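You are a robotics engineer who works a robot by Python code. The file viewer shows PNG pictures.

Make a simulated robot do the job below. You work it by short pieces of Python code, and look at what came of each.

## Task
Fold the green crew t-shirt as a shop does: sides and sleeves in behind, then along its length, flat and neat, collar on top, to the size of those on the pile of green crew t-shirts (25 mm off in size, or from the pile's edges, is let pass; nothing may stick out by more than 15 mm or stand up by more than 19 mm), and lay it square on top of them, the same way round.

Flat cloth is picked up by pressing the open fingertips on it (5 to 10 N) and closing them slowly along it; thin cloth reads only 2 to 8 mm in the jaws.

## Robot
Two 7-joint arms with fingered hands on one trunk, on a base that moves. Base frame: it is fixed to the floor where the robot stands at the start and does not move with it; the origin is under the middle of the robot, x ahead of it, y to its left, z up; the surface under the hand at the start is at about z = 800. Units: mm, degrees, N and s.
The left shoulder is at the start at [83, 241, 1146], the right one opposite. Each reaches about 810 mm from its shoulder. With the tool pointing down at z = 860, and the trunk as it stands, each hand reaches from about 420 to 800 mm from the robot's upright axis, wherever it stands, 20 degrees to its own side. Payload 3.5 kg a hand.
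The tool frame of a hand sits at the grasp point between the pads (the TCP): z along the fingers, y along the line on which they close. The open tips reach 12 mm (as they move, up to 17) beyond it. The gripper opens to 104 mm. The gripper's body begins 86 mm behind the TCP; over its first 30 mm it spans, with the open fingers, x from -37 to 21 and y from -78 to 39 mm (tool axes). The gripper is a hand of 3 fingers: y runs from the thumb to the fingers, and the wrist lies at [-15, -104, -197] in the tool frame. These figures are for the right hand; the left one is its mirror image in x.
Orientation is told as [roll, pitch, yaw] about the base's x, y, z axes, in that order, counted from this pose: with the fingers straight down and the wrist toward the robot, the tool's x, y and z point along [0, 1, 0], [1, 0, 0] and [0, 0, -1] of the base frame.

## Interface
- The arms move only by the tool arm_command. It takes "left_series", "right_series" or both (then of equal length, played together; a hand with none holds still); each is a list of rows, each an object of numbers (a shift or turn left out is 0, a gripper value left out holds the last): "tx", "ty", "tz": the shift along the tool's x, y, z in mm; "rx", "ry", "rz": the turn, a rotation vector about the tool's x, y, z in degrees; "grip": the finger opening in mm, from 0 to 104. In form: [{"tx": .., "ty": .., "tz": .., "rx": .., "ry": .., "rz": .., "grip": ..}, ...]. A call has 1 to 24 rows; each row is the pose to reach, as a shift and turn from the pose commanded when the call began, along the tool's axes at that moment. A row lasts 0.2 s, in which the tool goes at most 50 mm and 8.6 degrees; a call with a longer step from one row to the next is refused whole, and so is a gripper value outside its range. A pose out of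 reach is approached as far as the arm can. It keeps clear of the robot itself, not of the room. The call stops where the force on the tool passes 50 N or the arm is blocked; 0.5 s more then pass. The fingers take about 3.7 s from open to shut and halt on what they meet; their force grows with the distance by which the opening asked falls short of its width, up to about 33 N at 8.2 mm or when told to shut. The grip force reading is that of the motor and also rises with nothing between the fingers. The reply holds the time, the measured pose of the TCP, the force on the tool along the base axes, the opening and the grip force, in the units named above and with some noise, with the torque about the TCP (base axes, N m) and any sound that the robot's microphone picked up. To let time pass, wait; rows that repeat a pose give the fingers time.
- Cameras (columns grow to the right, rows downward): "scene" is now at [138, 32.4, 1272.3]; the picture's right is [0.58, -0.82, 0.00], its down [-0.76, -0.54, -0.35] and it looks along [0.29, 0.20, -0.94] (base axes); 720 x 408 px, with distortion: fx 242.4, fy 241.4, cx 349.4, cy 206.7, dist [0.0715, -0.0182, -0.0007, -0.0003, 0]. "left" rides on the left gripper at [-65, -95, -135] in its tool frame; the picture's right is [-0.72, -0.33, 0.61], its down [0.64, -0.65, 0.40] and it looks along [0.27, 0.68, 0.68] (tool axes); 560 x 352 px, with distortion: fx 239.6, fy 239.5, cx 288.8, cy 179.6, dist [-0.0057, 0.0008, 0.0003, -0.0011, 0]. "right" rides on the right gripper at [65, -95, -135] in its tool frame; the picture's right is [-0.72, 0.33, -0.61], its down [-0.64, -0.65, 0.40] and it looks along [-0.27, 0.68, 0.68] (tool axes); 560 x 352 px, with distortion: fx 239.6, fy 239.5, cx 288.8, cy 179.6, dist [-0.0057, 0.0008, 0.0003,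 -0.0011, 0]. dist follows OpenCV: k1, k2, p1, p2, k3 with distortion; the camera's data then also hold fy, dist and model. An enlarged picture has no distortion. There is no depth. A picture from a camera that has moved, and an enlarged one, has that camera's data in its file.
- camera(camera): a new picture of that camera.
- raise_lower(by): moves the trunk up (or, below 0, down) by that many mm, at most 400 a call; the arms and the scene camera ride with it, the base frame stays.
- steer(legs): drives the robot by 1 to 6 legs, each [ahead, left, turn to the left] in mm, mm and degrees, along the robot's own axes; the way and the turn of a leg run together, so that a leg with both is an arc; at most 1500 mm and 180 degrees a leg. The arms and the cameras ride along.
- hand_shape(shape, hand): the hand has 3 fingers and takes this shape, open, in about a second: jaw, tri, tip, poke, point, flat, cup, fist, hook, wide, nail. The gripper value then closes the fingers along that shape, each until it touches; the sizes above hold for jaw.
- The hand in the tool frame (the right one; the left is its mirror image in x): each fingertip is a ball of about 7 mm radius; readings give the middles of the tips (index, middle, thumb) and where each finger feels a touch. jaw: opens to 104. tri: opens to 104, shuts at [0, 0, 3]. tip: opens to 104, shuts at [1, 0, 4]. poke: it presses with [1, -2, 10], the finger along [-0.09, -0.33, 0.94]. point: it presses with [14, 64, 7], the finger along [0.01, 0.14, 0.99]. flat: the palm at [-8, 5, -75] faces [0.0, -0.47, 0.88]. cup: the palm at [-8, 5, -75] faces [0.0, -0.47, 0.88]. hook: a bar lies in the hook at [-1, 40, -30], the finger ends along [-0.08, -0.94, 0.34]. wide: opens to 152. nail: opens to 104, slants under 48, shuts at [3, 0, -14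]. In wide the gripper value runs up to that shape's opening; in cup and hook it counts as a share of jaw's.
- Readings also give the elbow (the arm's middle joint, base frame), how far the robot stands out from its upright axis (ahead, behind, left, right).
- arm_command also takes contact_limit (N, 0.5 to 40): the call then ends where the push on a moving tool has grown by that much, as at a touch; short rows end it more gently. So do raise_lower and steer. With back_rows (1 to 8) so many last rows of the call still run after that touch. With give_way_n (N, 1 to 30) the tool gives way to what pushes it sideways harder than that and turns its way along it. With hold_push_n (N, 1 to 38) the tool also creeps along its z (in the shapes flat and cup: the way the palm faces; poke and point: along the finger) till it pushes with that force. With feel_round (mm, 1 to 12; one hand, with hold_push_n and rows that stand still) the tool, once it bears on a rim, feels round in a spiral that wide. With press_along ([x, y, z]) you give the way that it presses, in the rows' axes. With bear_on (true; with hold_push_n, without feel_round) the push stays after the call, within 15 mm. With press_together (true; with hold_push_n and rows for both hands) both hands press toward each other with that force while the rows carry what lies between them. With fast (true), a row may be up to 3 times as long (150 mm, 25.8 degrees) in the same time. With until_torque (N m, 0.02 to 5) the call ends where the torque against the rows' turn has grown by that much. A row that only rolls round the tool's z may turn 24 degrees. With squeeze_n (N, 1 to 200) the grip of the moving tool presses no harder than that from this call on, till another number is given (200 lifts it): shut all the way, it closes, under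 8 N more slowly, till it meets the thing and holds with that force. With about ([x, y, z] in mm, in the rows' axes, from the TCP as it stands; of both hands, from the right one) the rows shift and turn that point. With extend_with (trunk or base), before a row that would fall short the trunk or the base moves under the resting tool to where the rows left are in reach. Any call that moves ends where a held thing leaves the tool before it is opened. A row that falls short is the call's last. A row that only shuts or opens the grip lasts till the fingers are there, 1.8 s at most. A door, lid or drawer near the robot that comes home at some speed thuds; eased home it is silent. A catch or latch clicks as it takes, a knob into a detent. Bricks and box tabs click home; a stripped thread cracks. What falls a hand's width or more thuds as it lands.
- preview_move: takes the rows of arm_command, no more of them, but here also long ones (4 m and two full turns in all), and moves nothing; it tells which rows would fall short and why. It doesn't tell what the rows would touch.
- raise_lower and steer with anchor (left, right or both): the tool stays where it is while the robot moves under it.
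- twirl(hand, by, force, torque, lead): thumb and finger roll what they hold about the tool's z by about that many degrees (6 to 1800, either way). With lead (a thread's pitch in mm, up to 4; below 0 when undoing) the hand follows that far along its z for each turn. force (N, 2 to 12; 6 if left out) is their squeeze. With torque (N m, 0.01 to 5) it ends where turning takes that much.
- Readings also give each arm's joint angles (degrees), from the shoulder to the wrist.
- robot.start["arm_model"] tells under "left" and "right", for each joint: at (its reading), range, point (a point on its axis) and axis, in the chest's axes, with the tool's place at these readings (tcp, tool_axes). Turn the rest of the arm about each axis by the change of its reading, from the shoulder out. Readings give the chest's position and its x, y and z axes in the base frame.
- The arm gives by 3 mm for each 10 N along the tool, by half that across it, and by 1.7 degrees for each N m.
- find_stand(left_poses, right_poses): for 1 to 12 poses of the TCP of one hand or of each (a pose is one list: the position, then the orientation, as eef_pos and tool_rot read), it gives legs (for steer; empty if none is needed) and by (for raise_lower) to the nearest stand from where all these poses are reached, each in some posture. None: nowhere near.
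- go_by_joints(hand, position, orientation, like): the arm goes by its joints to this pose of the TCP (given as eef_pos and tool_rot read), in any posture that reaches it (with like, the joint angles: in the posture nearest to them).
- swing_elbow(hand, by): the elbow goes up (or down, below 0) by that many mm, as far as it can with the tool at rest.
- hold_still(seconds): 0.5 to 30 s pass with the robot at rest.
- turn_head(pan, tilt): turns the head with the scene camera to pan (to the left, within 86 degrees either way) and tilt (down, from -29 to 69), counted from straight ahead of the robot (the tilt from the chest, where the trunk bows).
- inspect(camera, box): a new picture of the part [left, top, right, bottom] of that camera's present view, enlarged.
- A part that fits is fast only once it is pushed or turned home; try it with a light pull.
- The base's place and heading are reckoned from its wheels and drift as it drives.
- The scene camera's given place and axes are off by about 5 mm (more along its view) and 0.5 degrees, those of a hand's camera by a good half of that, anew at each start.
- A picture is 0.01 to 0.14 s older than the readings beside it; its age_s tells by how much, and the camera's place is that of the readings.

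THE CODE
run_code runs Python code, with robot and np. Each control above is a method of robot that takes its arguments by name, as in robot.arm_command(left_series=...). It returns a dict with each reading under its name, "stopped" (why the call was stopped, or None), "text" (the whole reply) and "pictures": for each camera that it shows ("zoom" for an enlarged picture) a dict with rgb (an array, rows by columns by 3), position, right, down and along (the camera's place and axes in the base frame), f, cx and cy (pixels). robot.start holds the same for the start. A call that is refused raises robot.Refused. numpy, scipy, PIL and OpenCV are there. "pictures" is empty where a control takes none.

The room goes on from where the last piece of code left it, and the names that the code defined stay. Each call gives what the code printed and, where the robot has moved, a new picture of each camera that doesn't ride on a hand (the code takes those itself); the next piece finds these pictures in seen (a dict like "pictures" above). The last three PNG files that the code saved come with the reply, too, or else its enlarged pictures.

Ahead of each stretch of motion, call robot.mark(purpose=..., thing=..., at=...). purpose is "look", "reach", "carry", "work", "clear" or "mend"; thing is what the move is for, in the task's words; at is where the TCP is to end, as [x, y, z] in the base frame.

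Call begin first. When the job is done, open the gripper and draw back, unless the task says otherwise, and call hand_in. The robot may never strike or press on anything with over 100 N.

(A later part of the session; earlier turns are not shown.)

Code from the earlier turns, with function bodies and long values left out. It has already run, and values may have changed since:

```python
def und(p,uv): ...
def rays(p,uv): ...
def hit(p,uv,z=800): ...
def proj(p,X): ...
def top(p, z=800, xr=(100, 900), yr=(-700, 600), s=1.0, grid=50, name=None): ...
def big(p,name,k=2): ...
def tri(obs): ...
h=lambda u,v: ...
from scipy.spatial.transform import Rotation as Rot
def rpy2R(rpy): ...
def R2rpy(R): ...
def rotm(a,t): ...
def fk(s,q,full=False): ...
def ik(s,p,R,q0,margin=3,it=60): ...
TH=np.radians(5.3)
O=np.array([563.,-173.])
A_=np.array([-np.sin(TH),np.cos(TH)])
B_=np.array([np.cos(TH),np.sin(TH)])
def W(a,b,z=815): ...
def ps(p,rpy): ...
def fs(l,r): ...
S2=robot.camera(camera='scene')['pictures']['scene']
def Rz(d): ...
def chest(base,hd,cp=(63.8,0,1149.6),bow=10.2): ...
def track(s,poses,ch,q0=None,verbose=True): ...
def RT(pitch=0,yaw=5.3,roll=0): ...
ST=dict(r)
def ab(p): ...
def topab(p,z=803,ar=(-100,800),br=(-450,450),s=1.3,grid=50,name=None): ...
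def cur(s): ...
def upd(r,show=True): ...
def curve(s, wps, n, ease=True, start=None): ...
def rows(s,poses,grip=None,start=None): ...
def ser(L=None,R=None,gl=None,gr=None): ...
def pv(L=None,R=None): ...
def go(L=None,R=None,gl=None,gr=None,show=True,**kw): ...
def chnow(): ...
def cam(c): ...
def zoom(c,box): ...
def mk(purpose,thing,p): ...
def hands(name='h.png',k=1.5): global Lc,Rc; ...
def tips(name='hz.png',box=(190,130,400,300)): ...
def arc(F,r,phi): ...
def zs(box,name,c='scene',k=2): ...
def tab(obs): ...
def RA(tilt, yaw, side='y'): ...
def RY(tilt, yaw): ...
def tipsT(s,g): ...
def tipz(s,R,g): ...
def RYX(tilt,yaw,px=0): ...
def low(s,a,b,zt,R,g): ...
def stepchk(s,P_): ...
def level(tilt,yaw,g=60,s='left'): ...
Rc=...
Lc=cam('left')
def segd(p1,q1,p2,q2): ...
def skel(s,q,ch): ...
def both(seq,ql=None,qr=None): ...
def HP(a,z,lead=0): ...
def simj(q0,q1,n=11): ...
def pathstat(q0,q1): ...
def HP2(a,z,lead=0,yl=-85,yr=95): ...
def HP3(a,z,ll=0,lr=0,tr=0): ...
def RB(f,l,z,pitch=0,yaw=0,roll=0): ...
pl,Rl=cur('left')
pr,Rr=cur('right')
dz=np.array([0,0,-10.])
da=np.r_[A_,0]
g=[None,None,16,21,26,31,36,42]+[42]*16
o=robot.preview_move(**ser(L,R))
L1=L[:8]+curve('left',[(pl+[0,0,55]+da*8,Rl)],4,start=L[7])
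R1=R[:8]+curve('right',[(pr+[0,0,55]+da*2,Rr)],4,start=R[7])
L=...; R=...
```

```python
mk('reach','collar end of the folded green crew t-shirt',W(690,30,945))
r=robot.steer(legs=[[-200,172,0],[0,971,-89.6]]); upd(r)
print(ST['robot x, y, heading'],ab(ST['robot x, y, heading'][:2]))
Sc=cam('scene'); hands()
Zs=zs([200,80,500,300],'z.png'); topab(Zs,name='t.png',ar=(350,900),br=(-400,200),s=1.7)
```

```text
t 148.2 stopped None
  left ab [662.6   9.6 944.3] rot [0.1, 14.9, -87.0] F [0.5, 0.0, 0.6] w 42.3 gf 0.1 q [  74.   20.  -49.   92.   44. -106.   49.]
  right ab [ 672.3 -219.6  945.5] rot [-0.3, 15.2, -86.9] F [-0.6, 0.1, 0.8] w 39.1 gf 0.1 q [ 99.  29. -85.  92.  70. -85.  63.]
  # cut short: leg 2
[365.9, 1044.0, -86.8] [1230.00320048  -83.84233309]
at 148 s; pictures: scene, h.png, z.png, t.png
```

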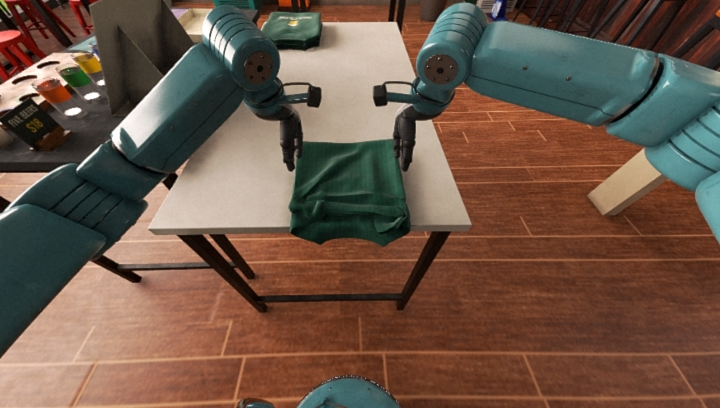

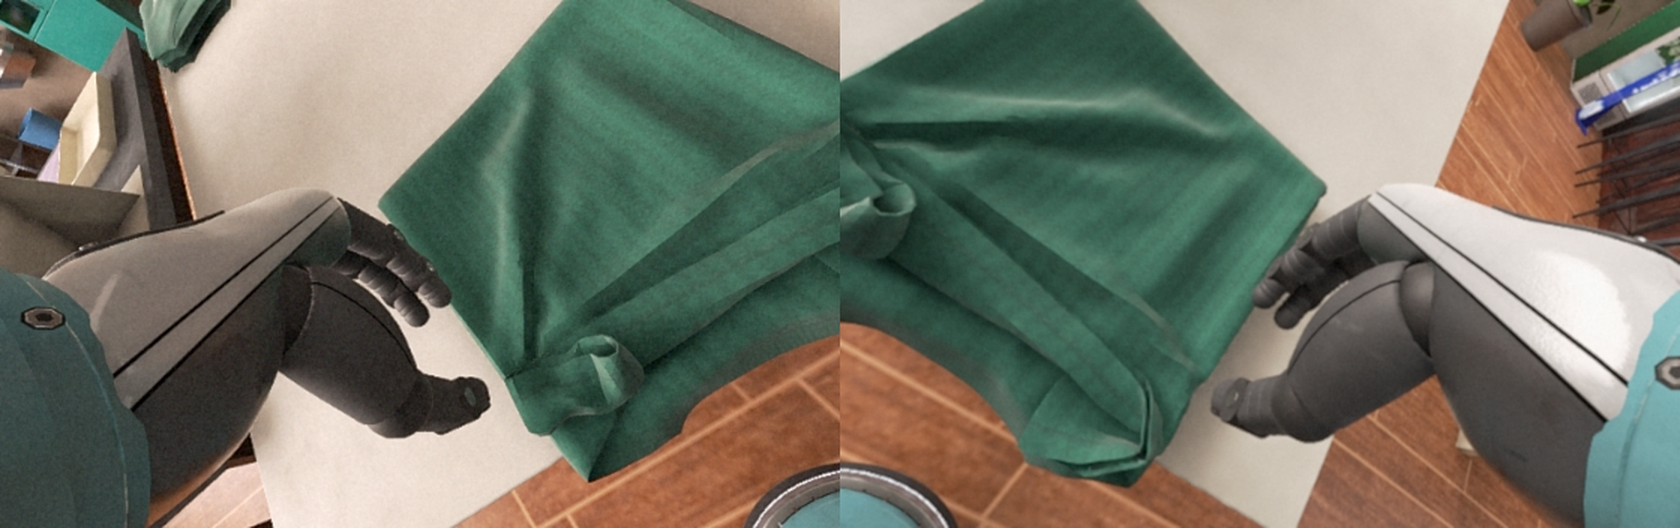

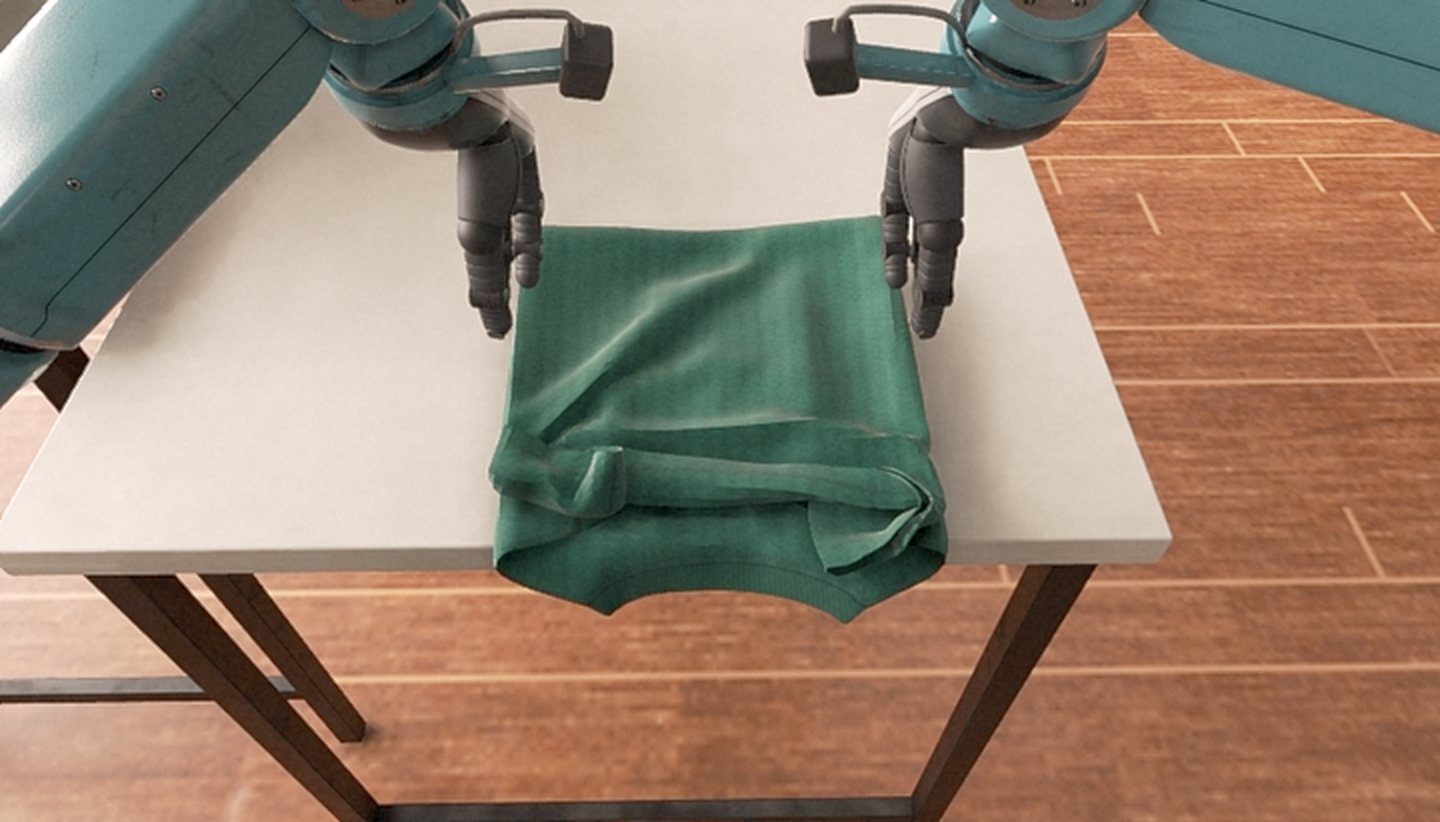

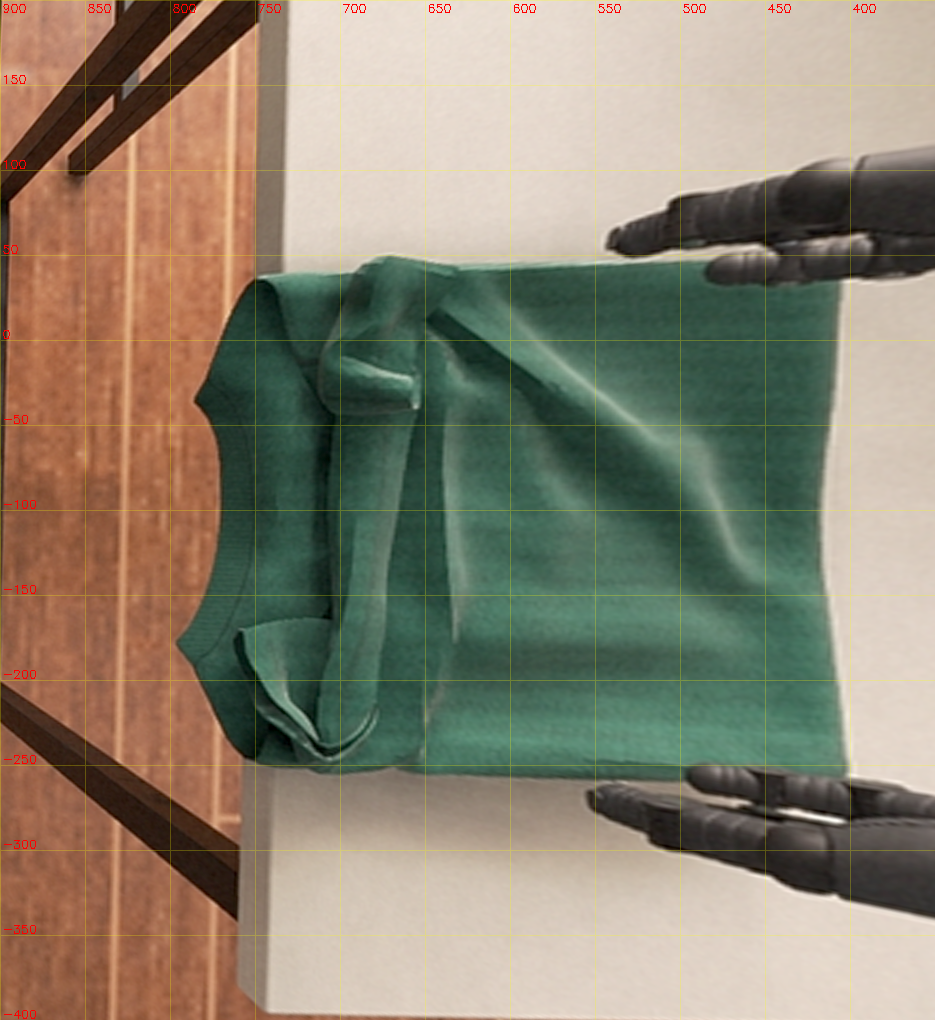

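```python
def rereg(pw,pab,dth):
    global TH,O,A_,B_
    TH=TH+np.radians(dth); A_=np.array([-np.sin(TH),np.cos(TH)]); B_=np.array([np.cos(TH),np.sin(TH)])
    O=np.array(pw[:2])-pab[0]*A_-pab[1]*B_
e=hit(Zs,[h(1172,538),h(10,549)],800); print(ab(e).round(1))
d=e[1]-e[0]; ang=np.degrees(np.arctan2(d[1],d[0])); print(ang)
rereg(e[0],(756,-375),ang-np.degrees(TH))
print(np.degrees(TH),ab(ST['robot x, y, heading'][:2]),ab(cur('left')[0]),ab(cur('right')[0]))
Za=zs([280,180,420,255],'z.png')
Zb=zs([300,190,560,352],'z2.png','left')
Zc=zs([0,160,270,352],'z3.png','right')
```

```text
[[ 741.1 -397.2  800. ]
 [ 722.5  348.8  800. ]]
3.8684677285156845
3.8684677285156837 [1252.56052701  -73.96897742] [687.71168954  33.66805526 944.3       ] [ 691.60137544 -195.79233423  945.5       ]
at 148 s; pictures: z.png, z2.png, z3.png
```

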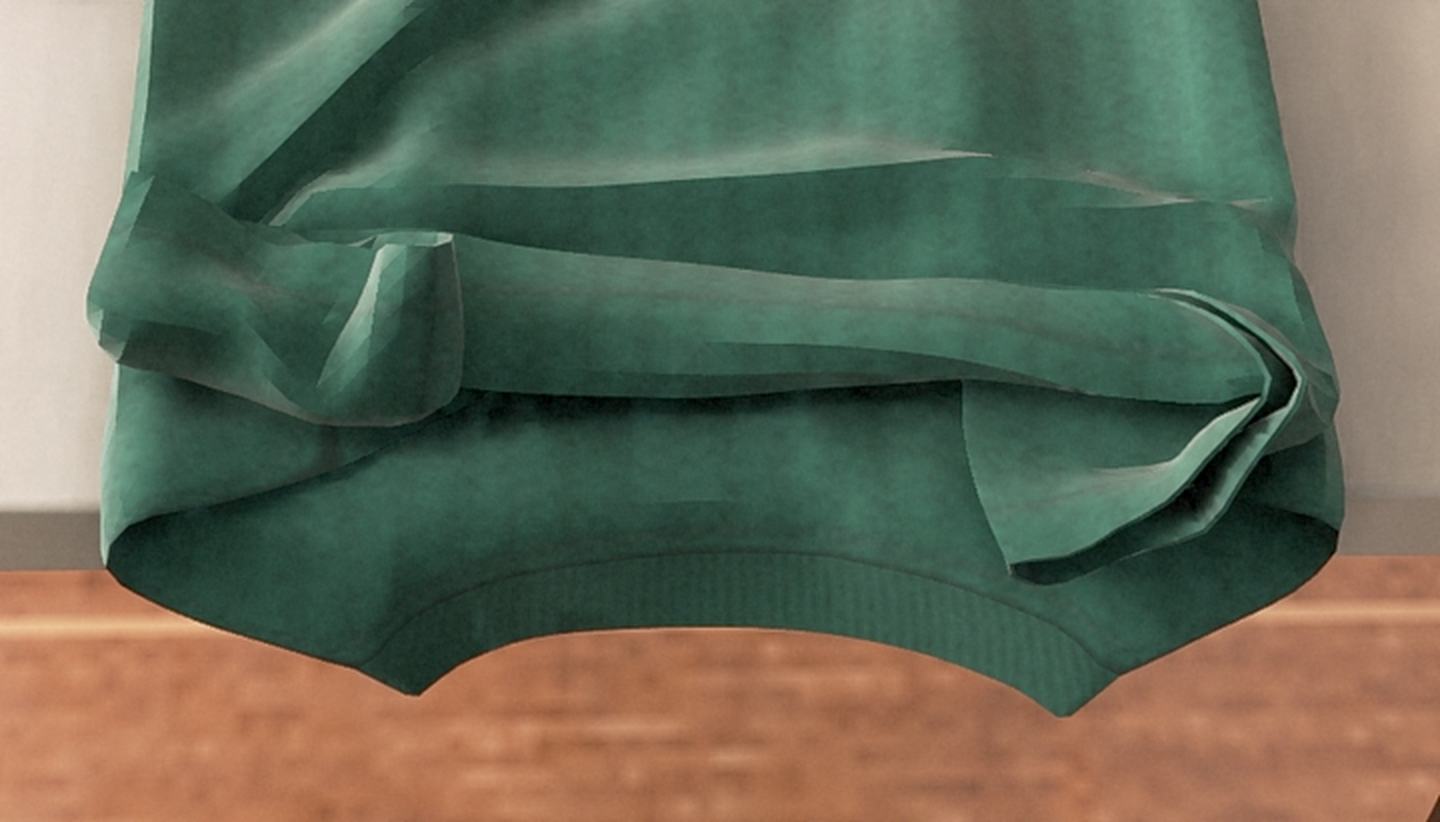

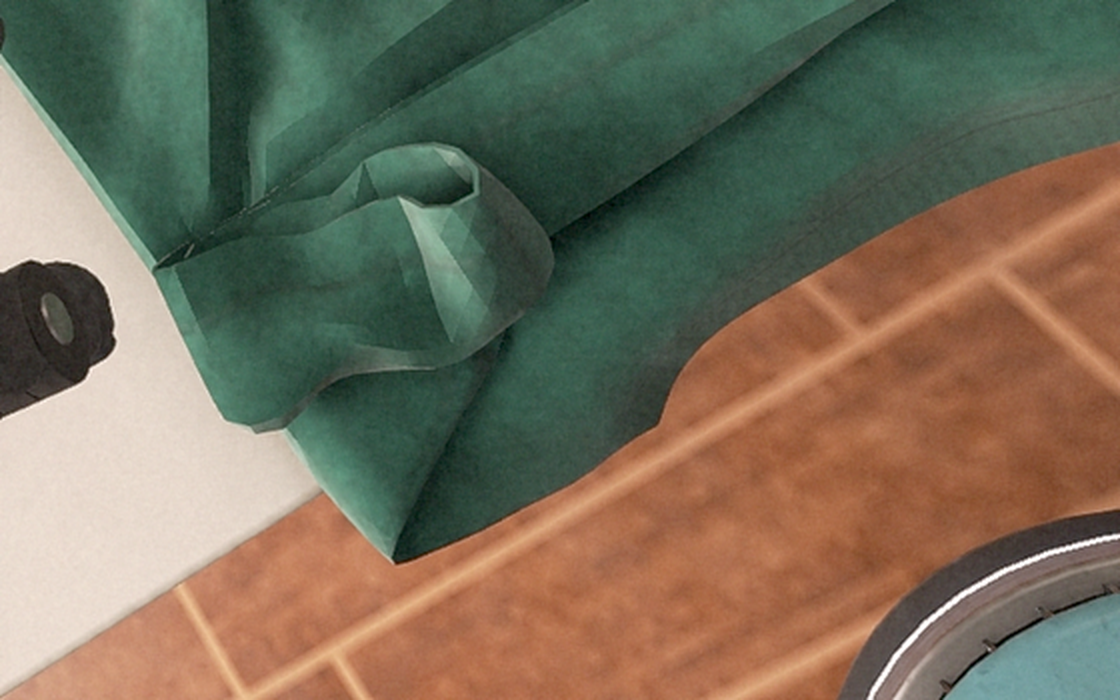

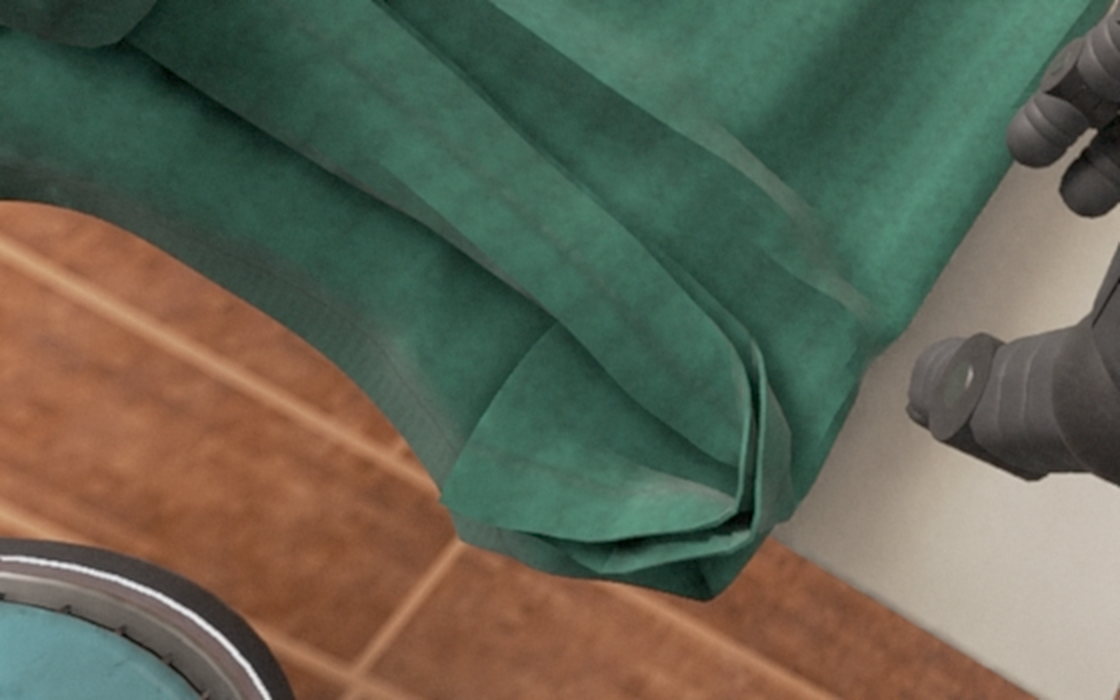

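```python
for n,a,Z,b in [('far shoulder',(107,565),Zb,(397,562)),('far tip',(417,694),Zb,(660,426)),('far band corner',(135,172),Zb,(153,270)),('far crest',(105,345),Zb,(255,432)),('flap top',(452,237),Zb,(478,175)),('band edge',(272,222),Zb,(255,205)),
  ('near shoulder',(1338,545),Zc,(710,600)),('near flap corner',(1010,570),Zc,(442,500)),('near band corner',(1262,398),Zc,(738,510)),('flap/crest',(963,380),Zc,(556,320)),('near band edge',(1190,290),Zc,(752,345)),('near kink',(1297,215),Zc,(868,315))]:
    print(n,tab([(Za,h(*a)),(Z,h(*b))]))
h15=lambda u,v:((u+.5)/1.5-.5,(v+.5)/1.5-.5)
print('far fold corner',tab([(Zs,h(530,228)),(Lc,h15(380,205))]))
print('near fold corner',tab([(Zs,h(893,216)),(Rc,h15(1326-840,185))]))
print('table edge L',ab(hit(Zb,[h(322,492),h(0,697)],800)).round(1),'R',ab(hit(Zc,[h(778,540),h(1040,697)],800)).round(1))
topab(Zs,z=825,name='t.png',ar=(400,850),br=(-300,150),s=2,grid=25)
```

```text
far shoulder (array([782.,  54., 812.]), [1.3, 1.3])
far tip (array([792., -12., 769.]), [0.5, 0.5])
far band corner (array([704.,  50., 856.]), [1.1, 1.1])
far crest (array([744.,  54., 843.]), [0.4, 0.4])
flap top (array([728., -23., 861.]), [0.6, 0.6])
band edge (array([703.,  23., 837.]), [0.6, 0.6])
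near shoulder (array([ 785., -219.,  820.]), [0.4, 0.4])
near flap corner (array([ 793., -146.,  824.]), [0.1, 0.1])
near band corner (array([ 762., -203.,  845.]), [1.2, 1.2])
flap/crest (array([ 747., -139.,  832.]), [0.3, 0.3])
near band edge (array([ 728., -188.,  838.]), [4.0, 4.0])
near kink (array([ 702., -215.,  833.]), [6.2, 6.2])
far fold corner (array([521.,  53., 868.]), [1.7, 1.7])
near fold corner (array([ 497., -215.,  858.]), [4.4, 4.4])
table edge L [[763.1  61.8 800. ]
 [763.  176.9 800. ]] R [[ 766.1 -233.6  800. ]
 [ 766.3 -345.1  800. ]]
at 148 s; pictures: t.png
```

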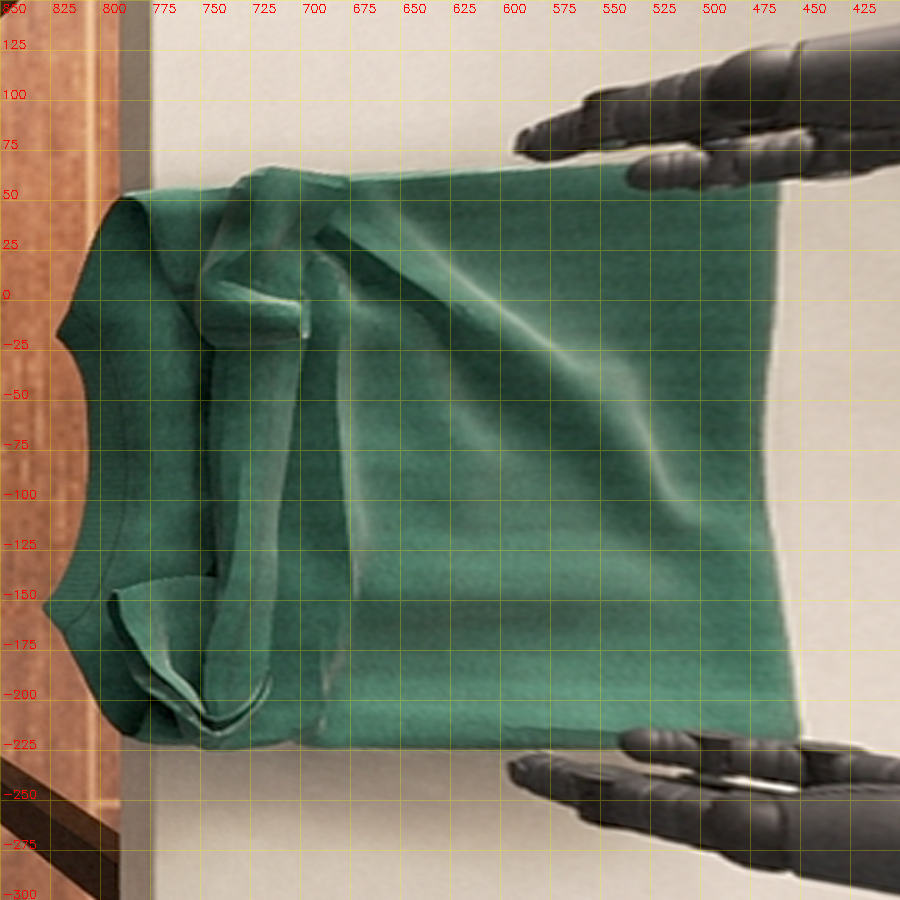

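```python
HD=np.degrees(TH)-90
def RH(pitch=0,yaw=0,roll=0): return Rz(HD)@rpy2R([roll,pitch,yaw])
Rl=RH(0,-65);Rr=RH(0,65)
La=curve('left',[(W(674,3,880),RH(0,-55)),low('left',674,3,845,Rl,50),low('left',676,3,825,Rl,50)],12)
Ra=curve('right',[(W(680,-160,880),RH(0,55)),low('right',680,-160,845,Rr,70),low('right',682,-160,825,Rr,70)],12)
Lb=curve('left',[low('left',745,3,823,Rl,50),low('left',805,3,820,Rl,50),low('left',825,3,845,Rl,50)],12,start=La[-1])
Rb=curve('right',[low('right',750,-160,823,Rr,70),low('right',810,-160,820,Rr,70),low('right',830,-160,845,Rr,70)],12,start=Ra[-1])
print(stepchk('left',La+Lb),stepchk('right',Ra+Rb))
o=robot.preview_move(**ser(La+Lb,Ra+Rb)); print(o['text'].split('\n')[0])
```

```text
(np.float64(18.47994514050003), np.float64(8.033444123264983)) (np.float64(18.36552528393856), np.float64(8.196251199361372))
every row is in reach
at 148 s; pictures: scene
```

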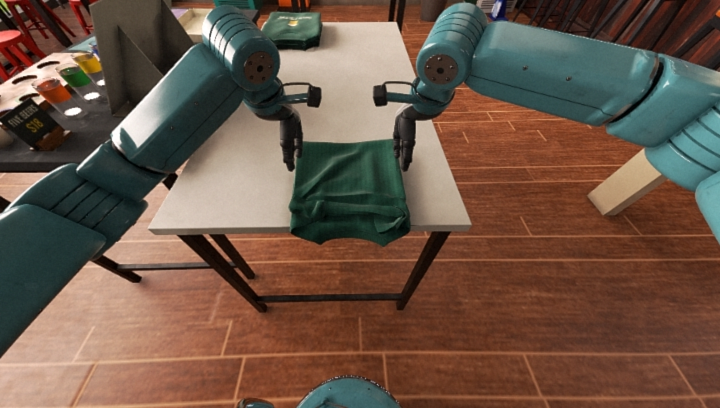

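```python
mk('work','stroke the hem of the green crew t-shirt flat',Lb[-1][0])
go(La+Lb,Ra+Rb,50,70)
hands()
Zs=zs([240,110,470,270],'z.png'); topab(Zs,z=820,name='t.png',ar=(400,850),br=(-300,150),s=2,grid=25)
```

```text
t 153.4 stopped None
  left ab [825.4   2.4 855.7] rot [-0.1, 0.1, -151.1] F [-0.1, -0.4, 0.2] w 49.5 gf 0.2 q [ 50.  39. -50. 123.  59. -74.   0.]
  right ab [ 830.1 -161.1  855.3] rot [-0.1, 0.0, -21.3] F [-0.5, 0.2, -0.3] w 71.5 gf 0.1 q [ 79.  47. -85. 123.  65. -53.  12.]
  # left joints allow a turn about the tool's z of: [190.0, -70.0]
  # right joints allow a turn about the tool's z of: [140.0, -190.0]
at 153 s; pictures: scene, h.png, z.png, t.png
```

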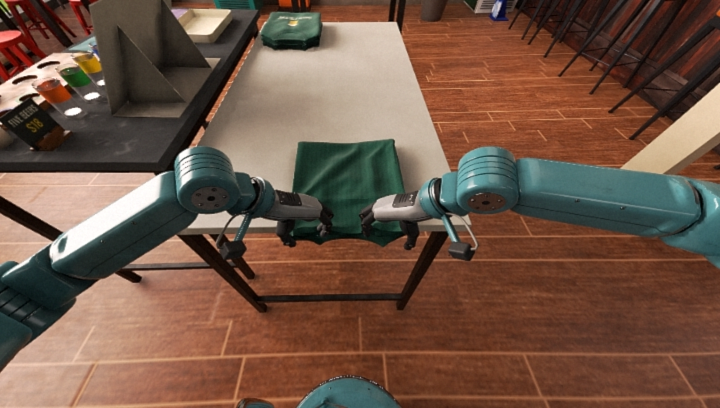

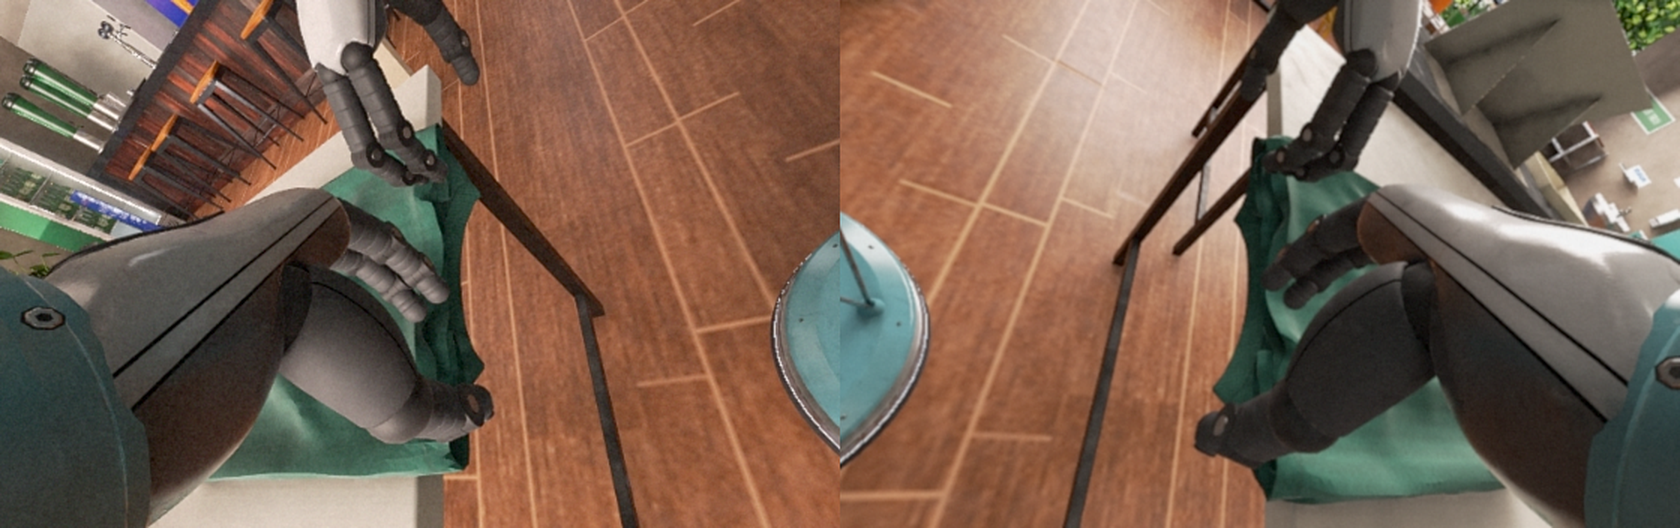

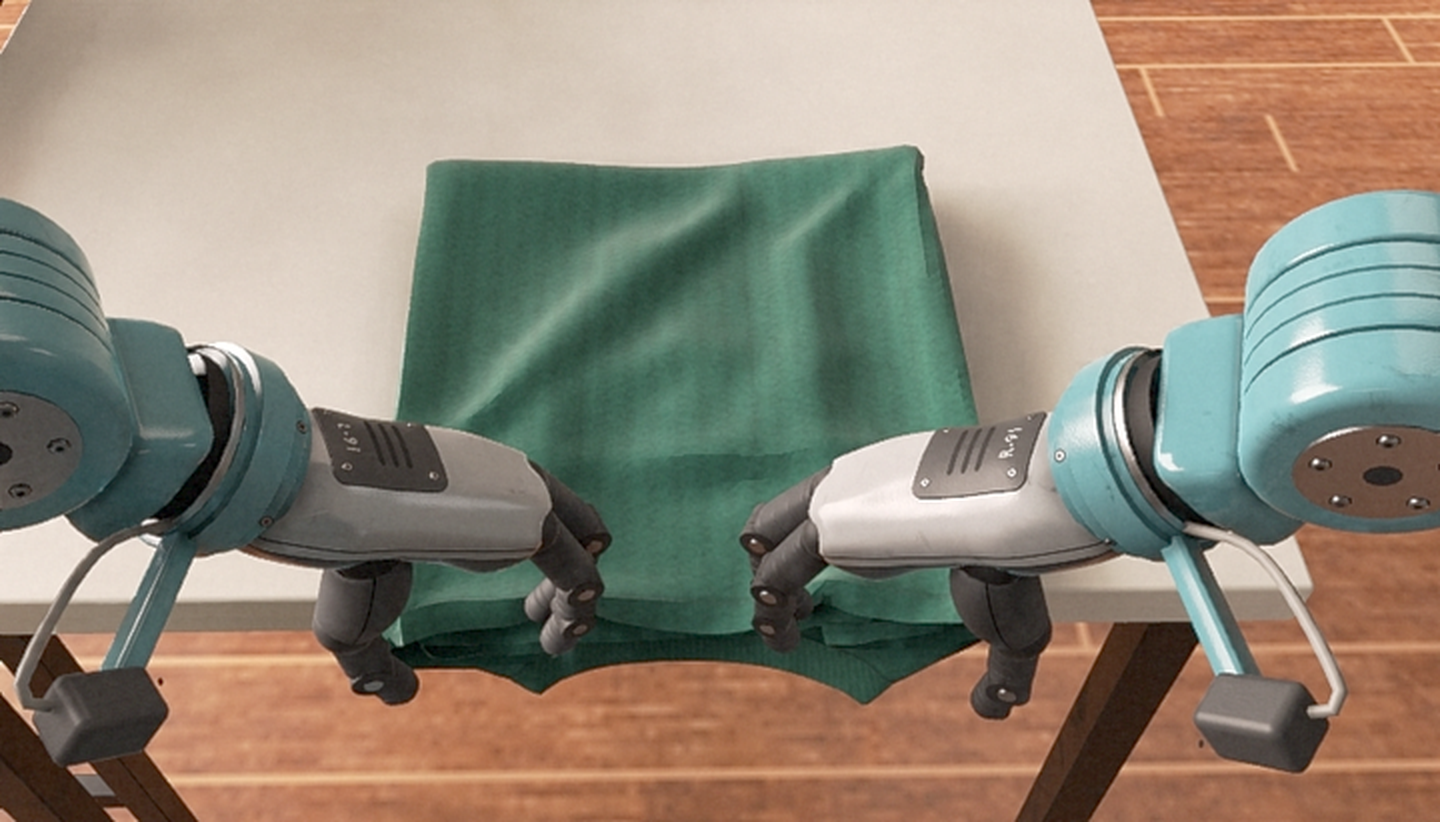

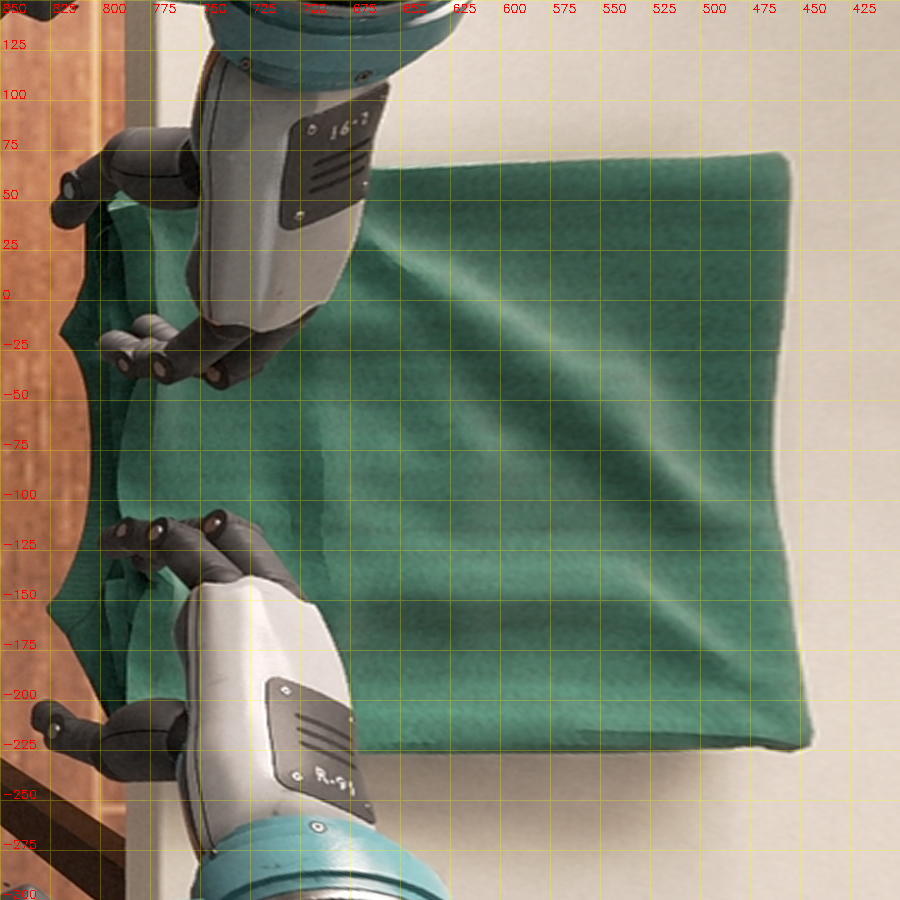

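```python
La=curve('left',[(W(770,0,866),Rl),(W(716,-2,850),Rl),(W(714,-2,830),Rl)],8)
Ra=curve('right',[(W(770,-158,866),Rr),(W(712,-156,850),Rr),(W(710,-156,830),Rr)],8)
mk('reach','collar end of the folded green crew t-shirt',W(714,-2,822))
go(La,Ra,show=False)
r=robot.arm_command(left_series=[{}]*9,right_series=[{}]*9,hold_push_n=4); upd(r)
da=np.r_[A_,0]
pl,Rl_=cur('left');pr,Rr_=cur('right')
if min(ST['left_contact_force'][2],ST['right_contact_force'][2])>2:
    L=curve('left',[(pl+23*da,Rl_)],6);R=curve('right',[(pr+23*da,Rr_)],6)
    mk('work','slide the folded green crew t-shirt to the table end',L[-1][0])
    go(L,R,hold_push_n=4)
Zs=zs([240,110,470,270],'z.png'); topab(Zs,z=820,name='t.png',ar=(400,850),br=(-300,150),s=2,grid=25); hands()
```

```text
t 157.8 stopped None
  left ab [713.9  -2.  822.8] rot [0.2, -0.1, -151.2] F [0.0, -0.8, 1.7] w 50.4 gf 0.0 q [ 57.  28. -51.  92.  64. -68. -19.]
  right ab [ 710.  -155.5  821.3] rot [0.0, 0.1, -20.7] F [-0.4, 0.0, 1.8] w 71.1 gf 0.0 q [ 79.  34. -84.  89.  82. -48. -15.]
  # left joints allow a turn about the tool's z of: [90.0, -120.0]
  # right joints allow a turn about the tool's z of: [190.0, -80.0]
at 158 s; pictures: scene, z.png, t.png, h.png
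```

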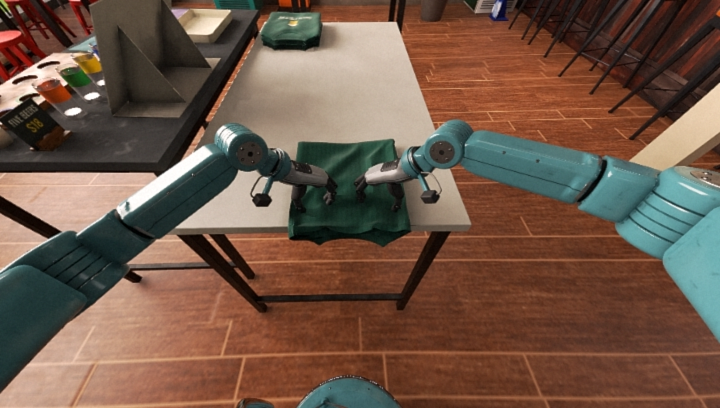

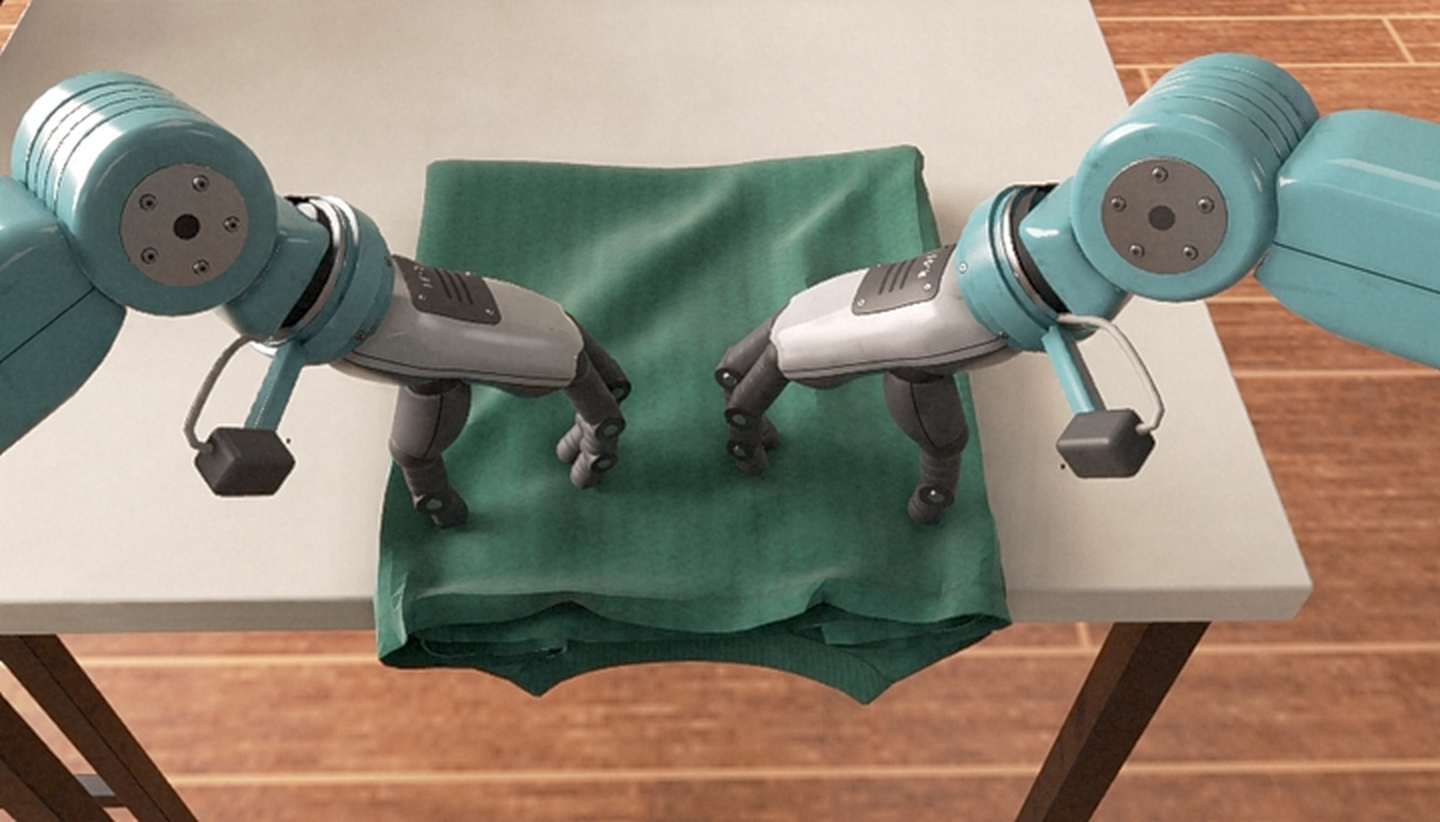

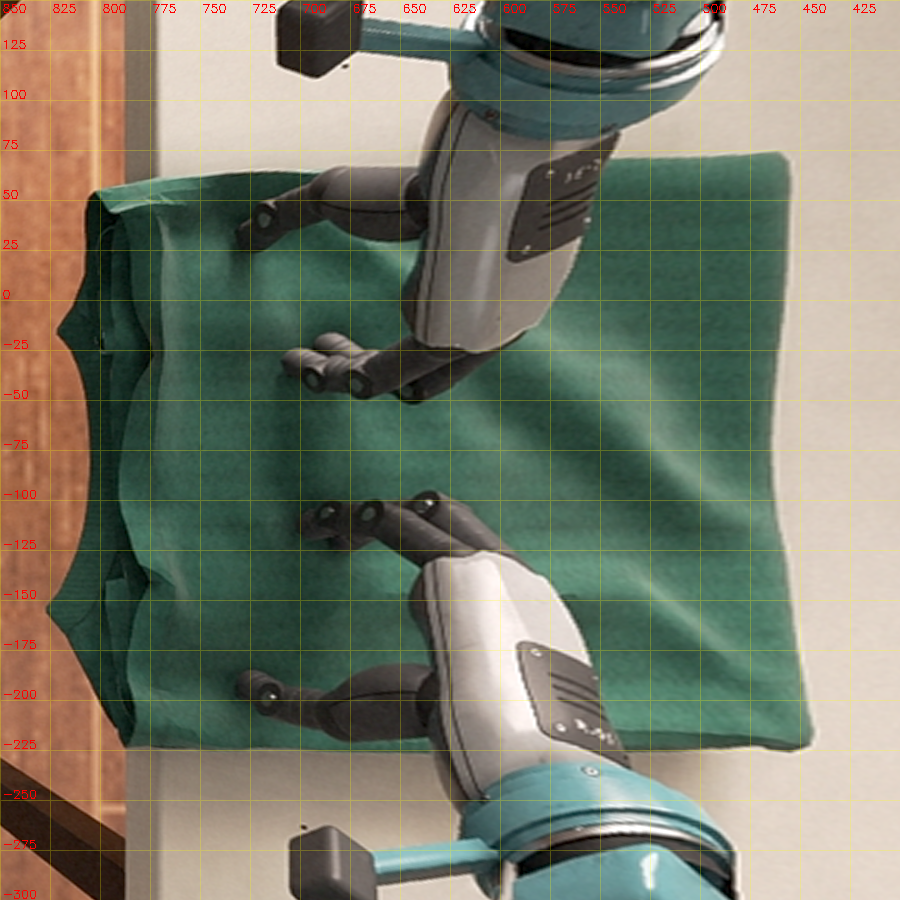

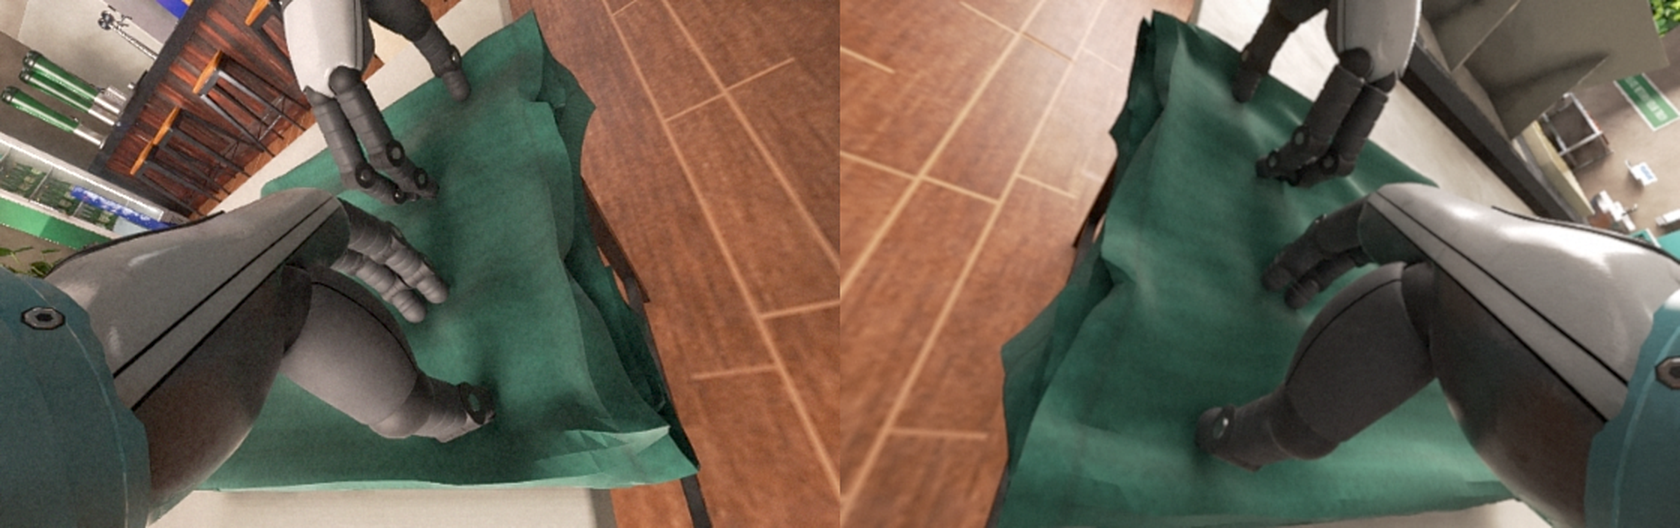

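```python
pl,Rl_=cur('left');pr,Rr_=cur('right')
L=[(pl-[0,0,1.5],Rl_)]*3+curve('left',[(pl-[0,0,1.5]+23*da,Rl_)],7,start=(pl-[0,0,1.5],Rl_))
R=[(pr-[0,0,1.5],Rr_)]*3+curve('right',[(pr-[0,0,1.5]+23*da,Rr_)],7,start=(pr-[0,0,1.5],Rr_))
mk('work','slide the folded green crew t-shirt to the table end',L[-1][0])
go(L,R,hold_push_n=5)
Zs=zs([240,110,470,270],'z.png'); topab(Zs,z=820,name='t.png',ar=(400,850),br=(-300,150),s=2,grid=25); hands()
```

```text
t 161.0 stopped None
  left ab [736.2  -2.4 820.1] rot [0.3, 0.0, -151.2] F [0.1, -2.0, 3.8] w 51.3 gf 0.0 q [ 55.  30. -51.  98.  62. -68. -16.]
  right ab [ 732.4 -155.3  818.8] rot [-0.2, 0.0, -20.7] F [-0.1, -1.4, 5.4] w 69.7 gf 0.1 q [ 78.  36. -84.  95.  78. -48. -10.]
  # left joints allow a turn about the tool's z of: [150.0, -100.0]
  # right joints allow a turn about the tool's z of: [190.0, -110.0]
at 161 s; pictures: scene, z.png, t.png, h.png
```

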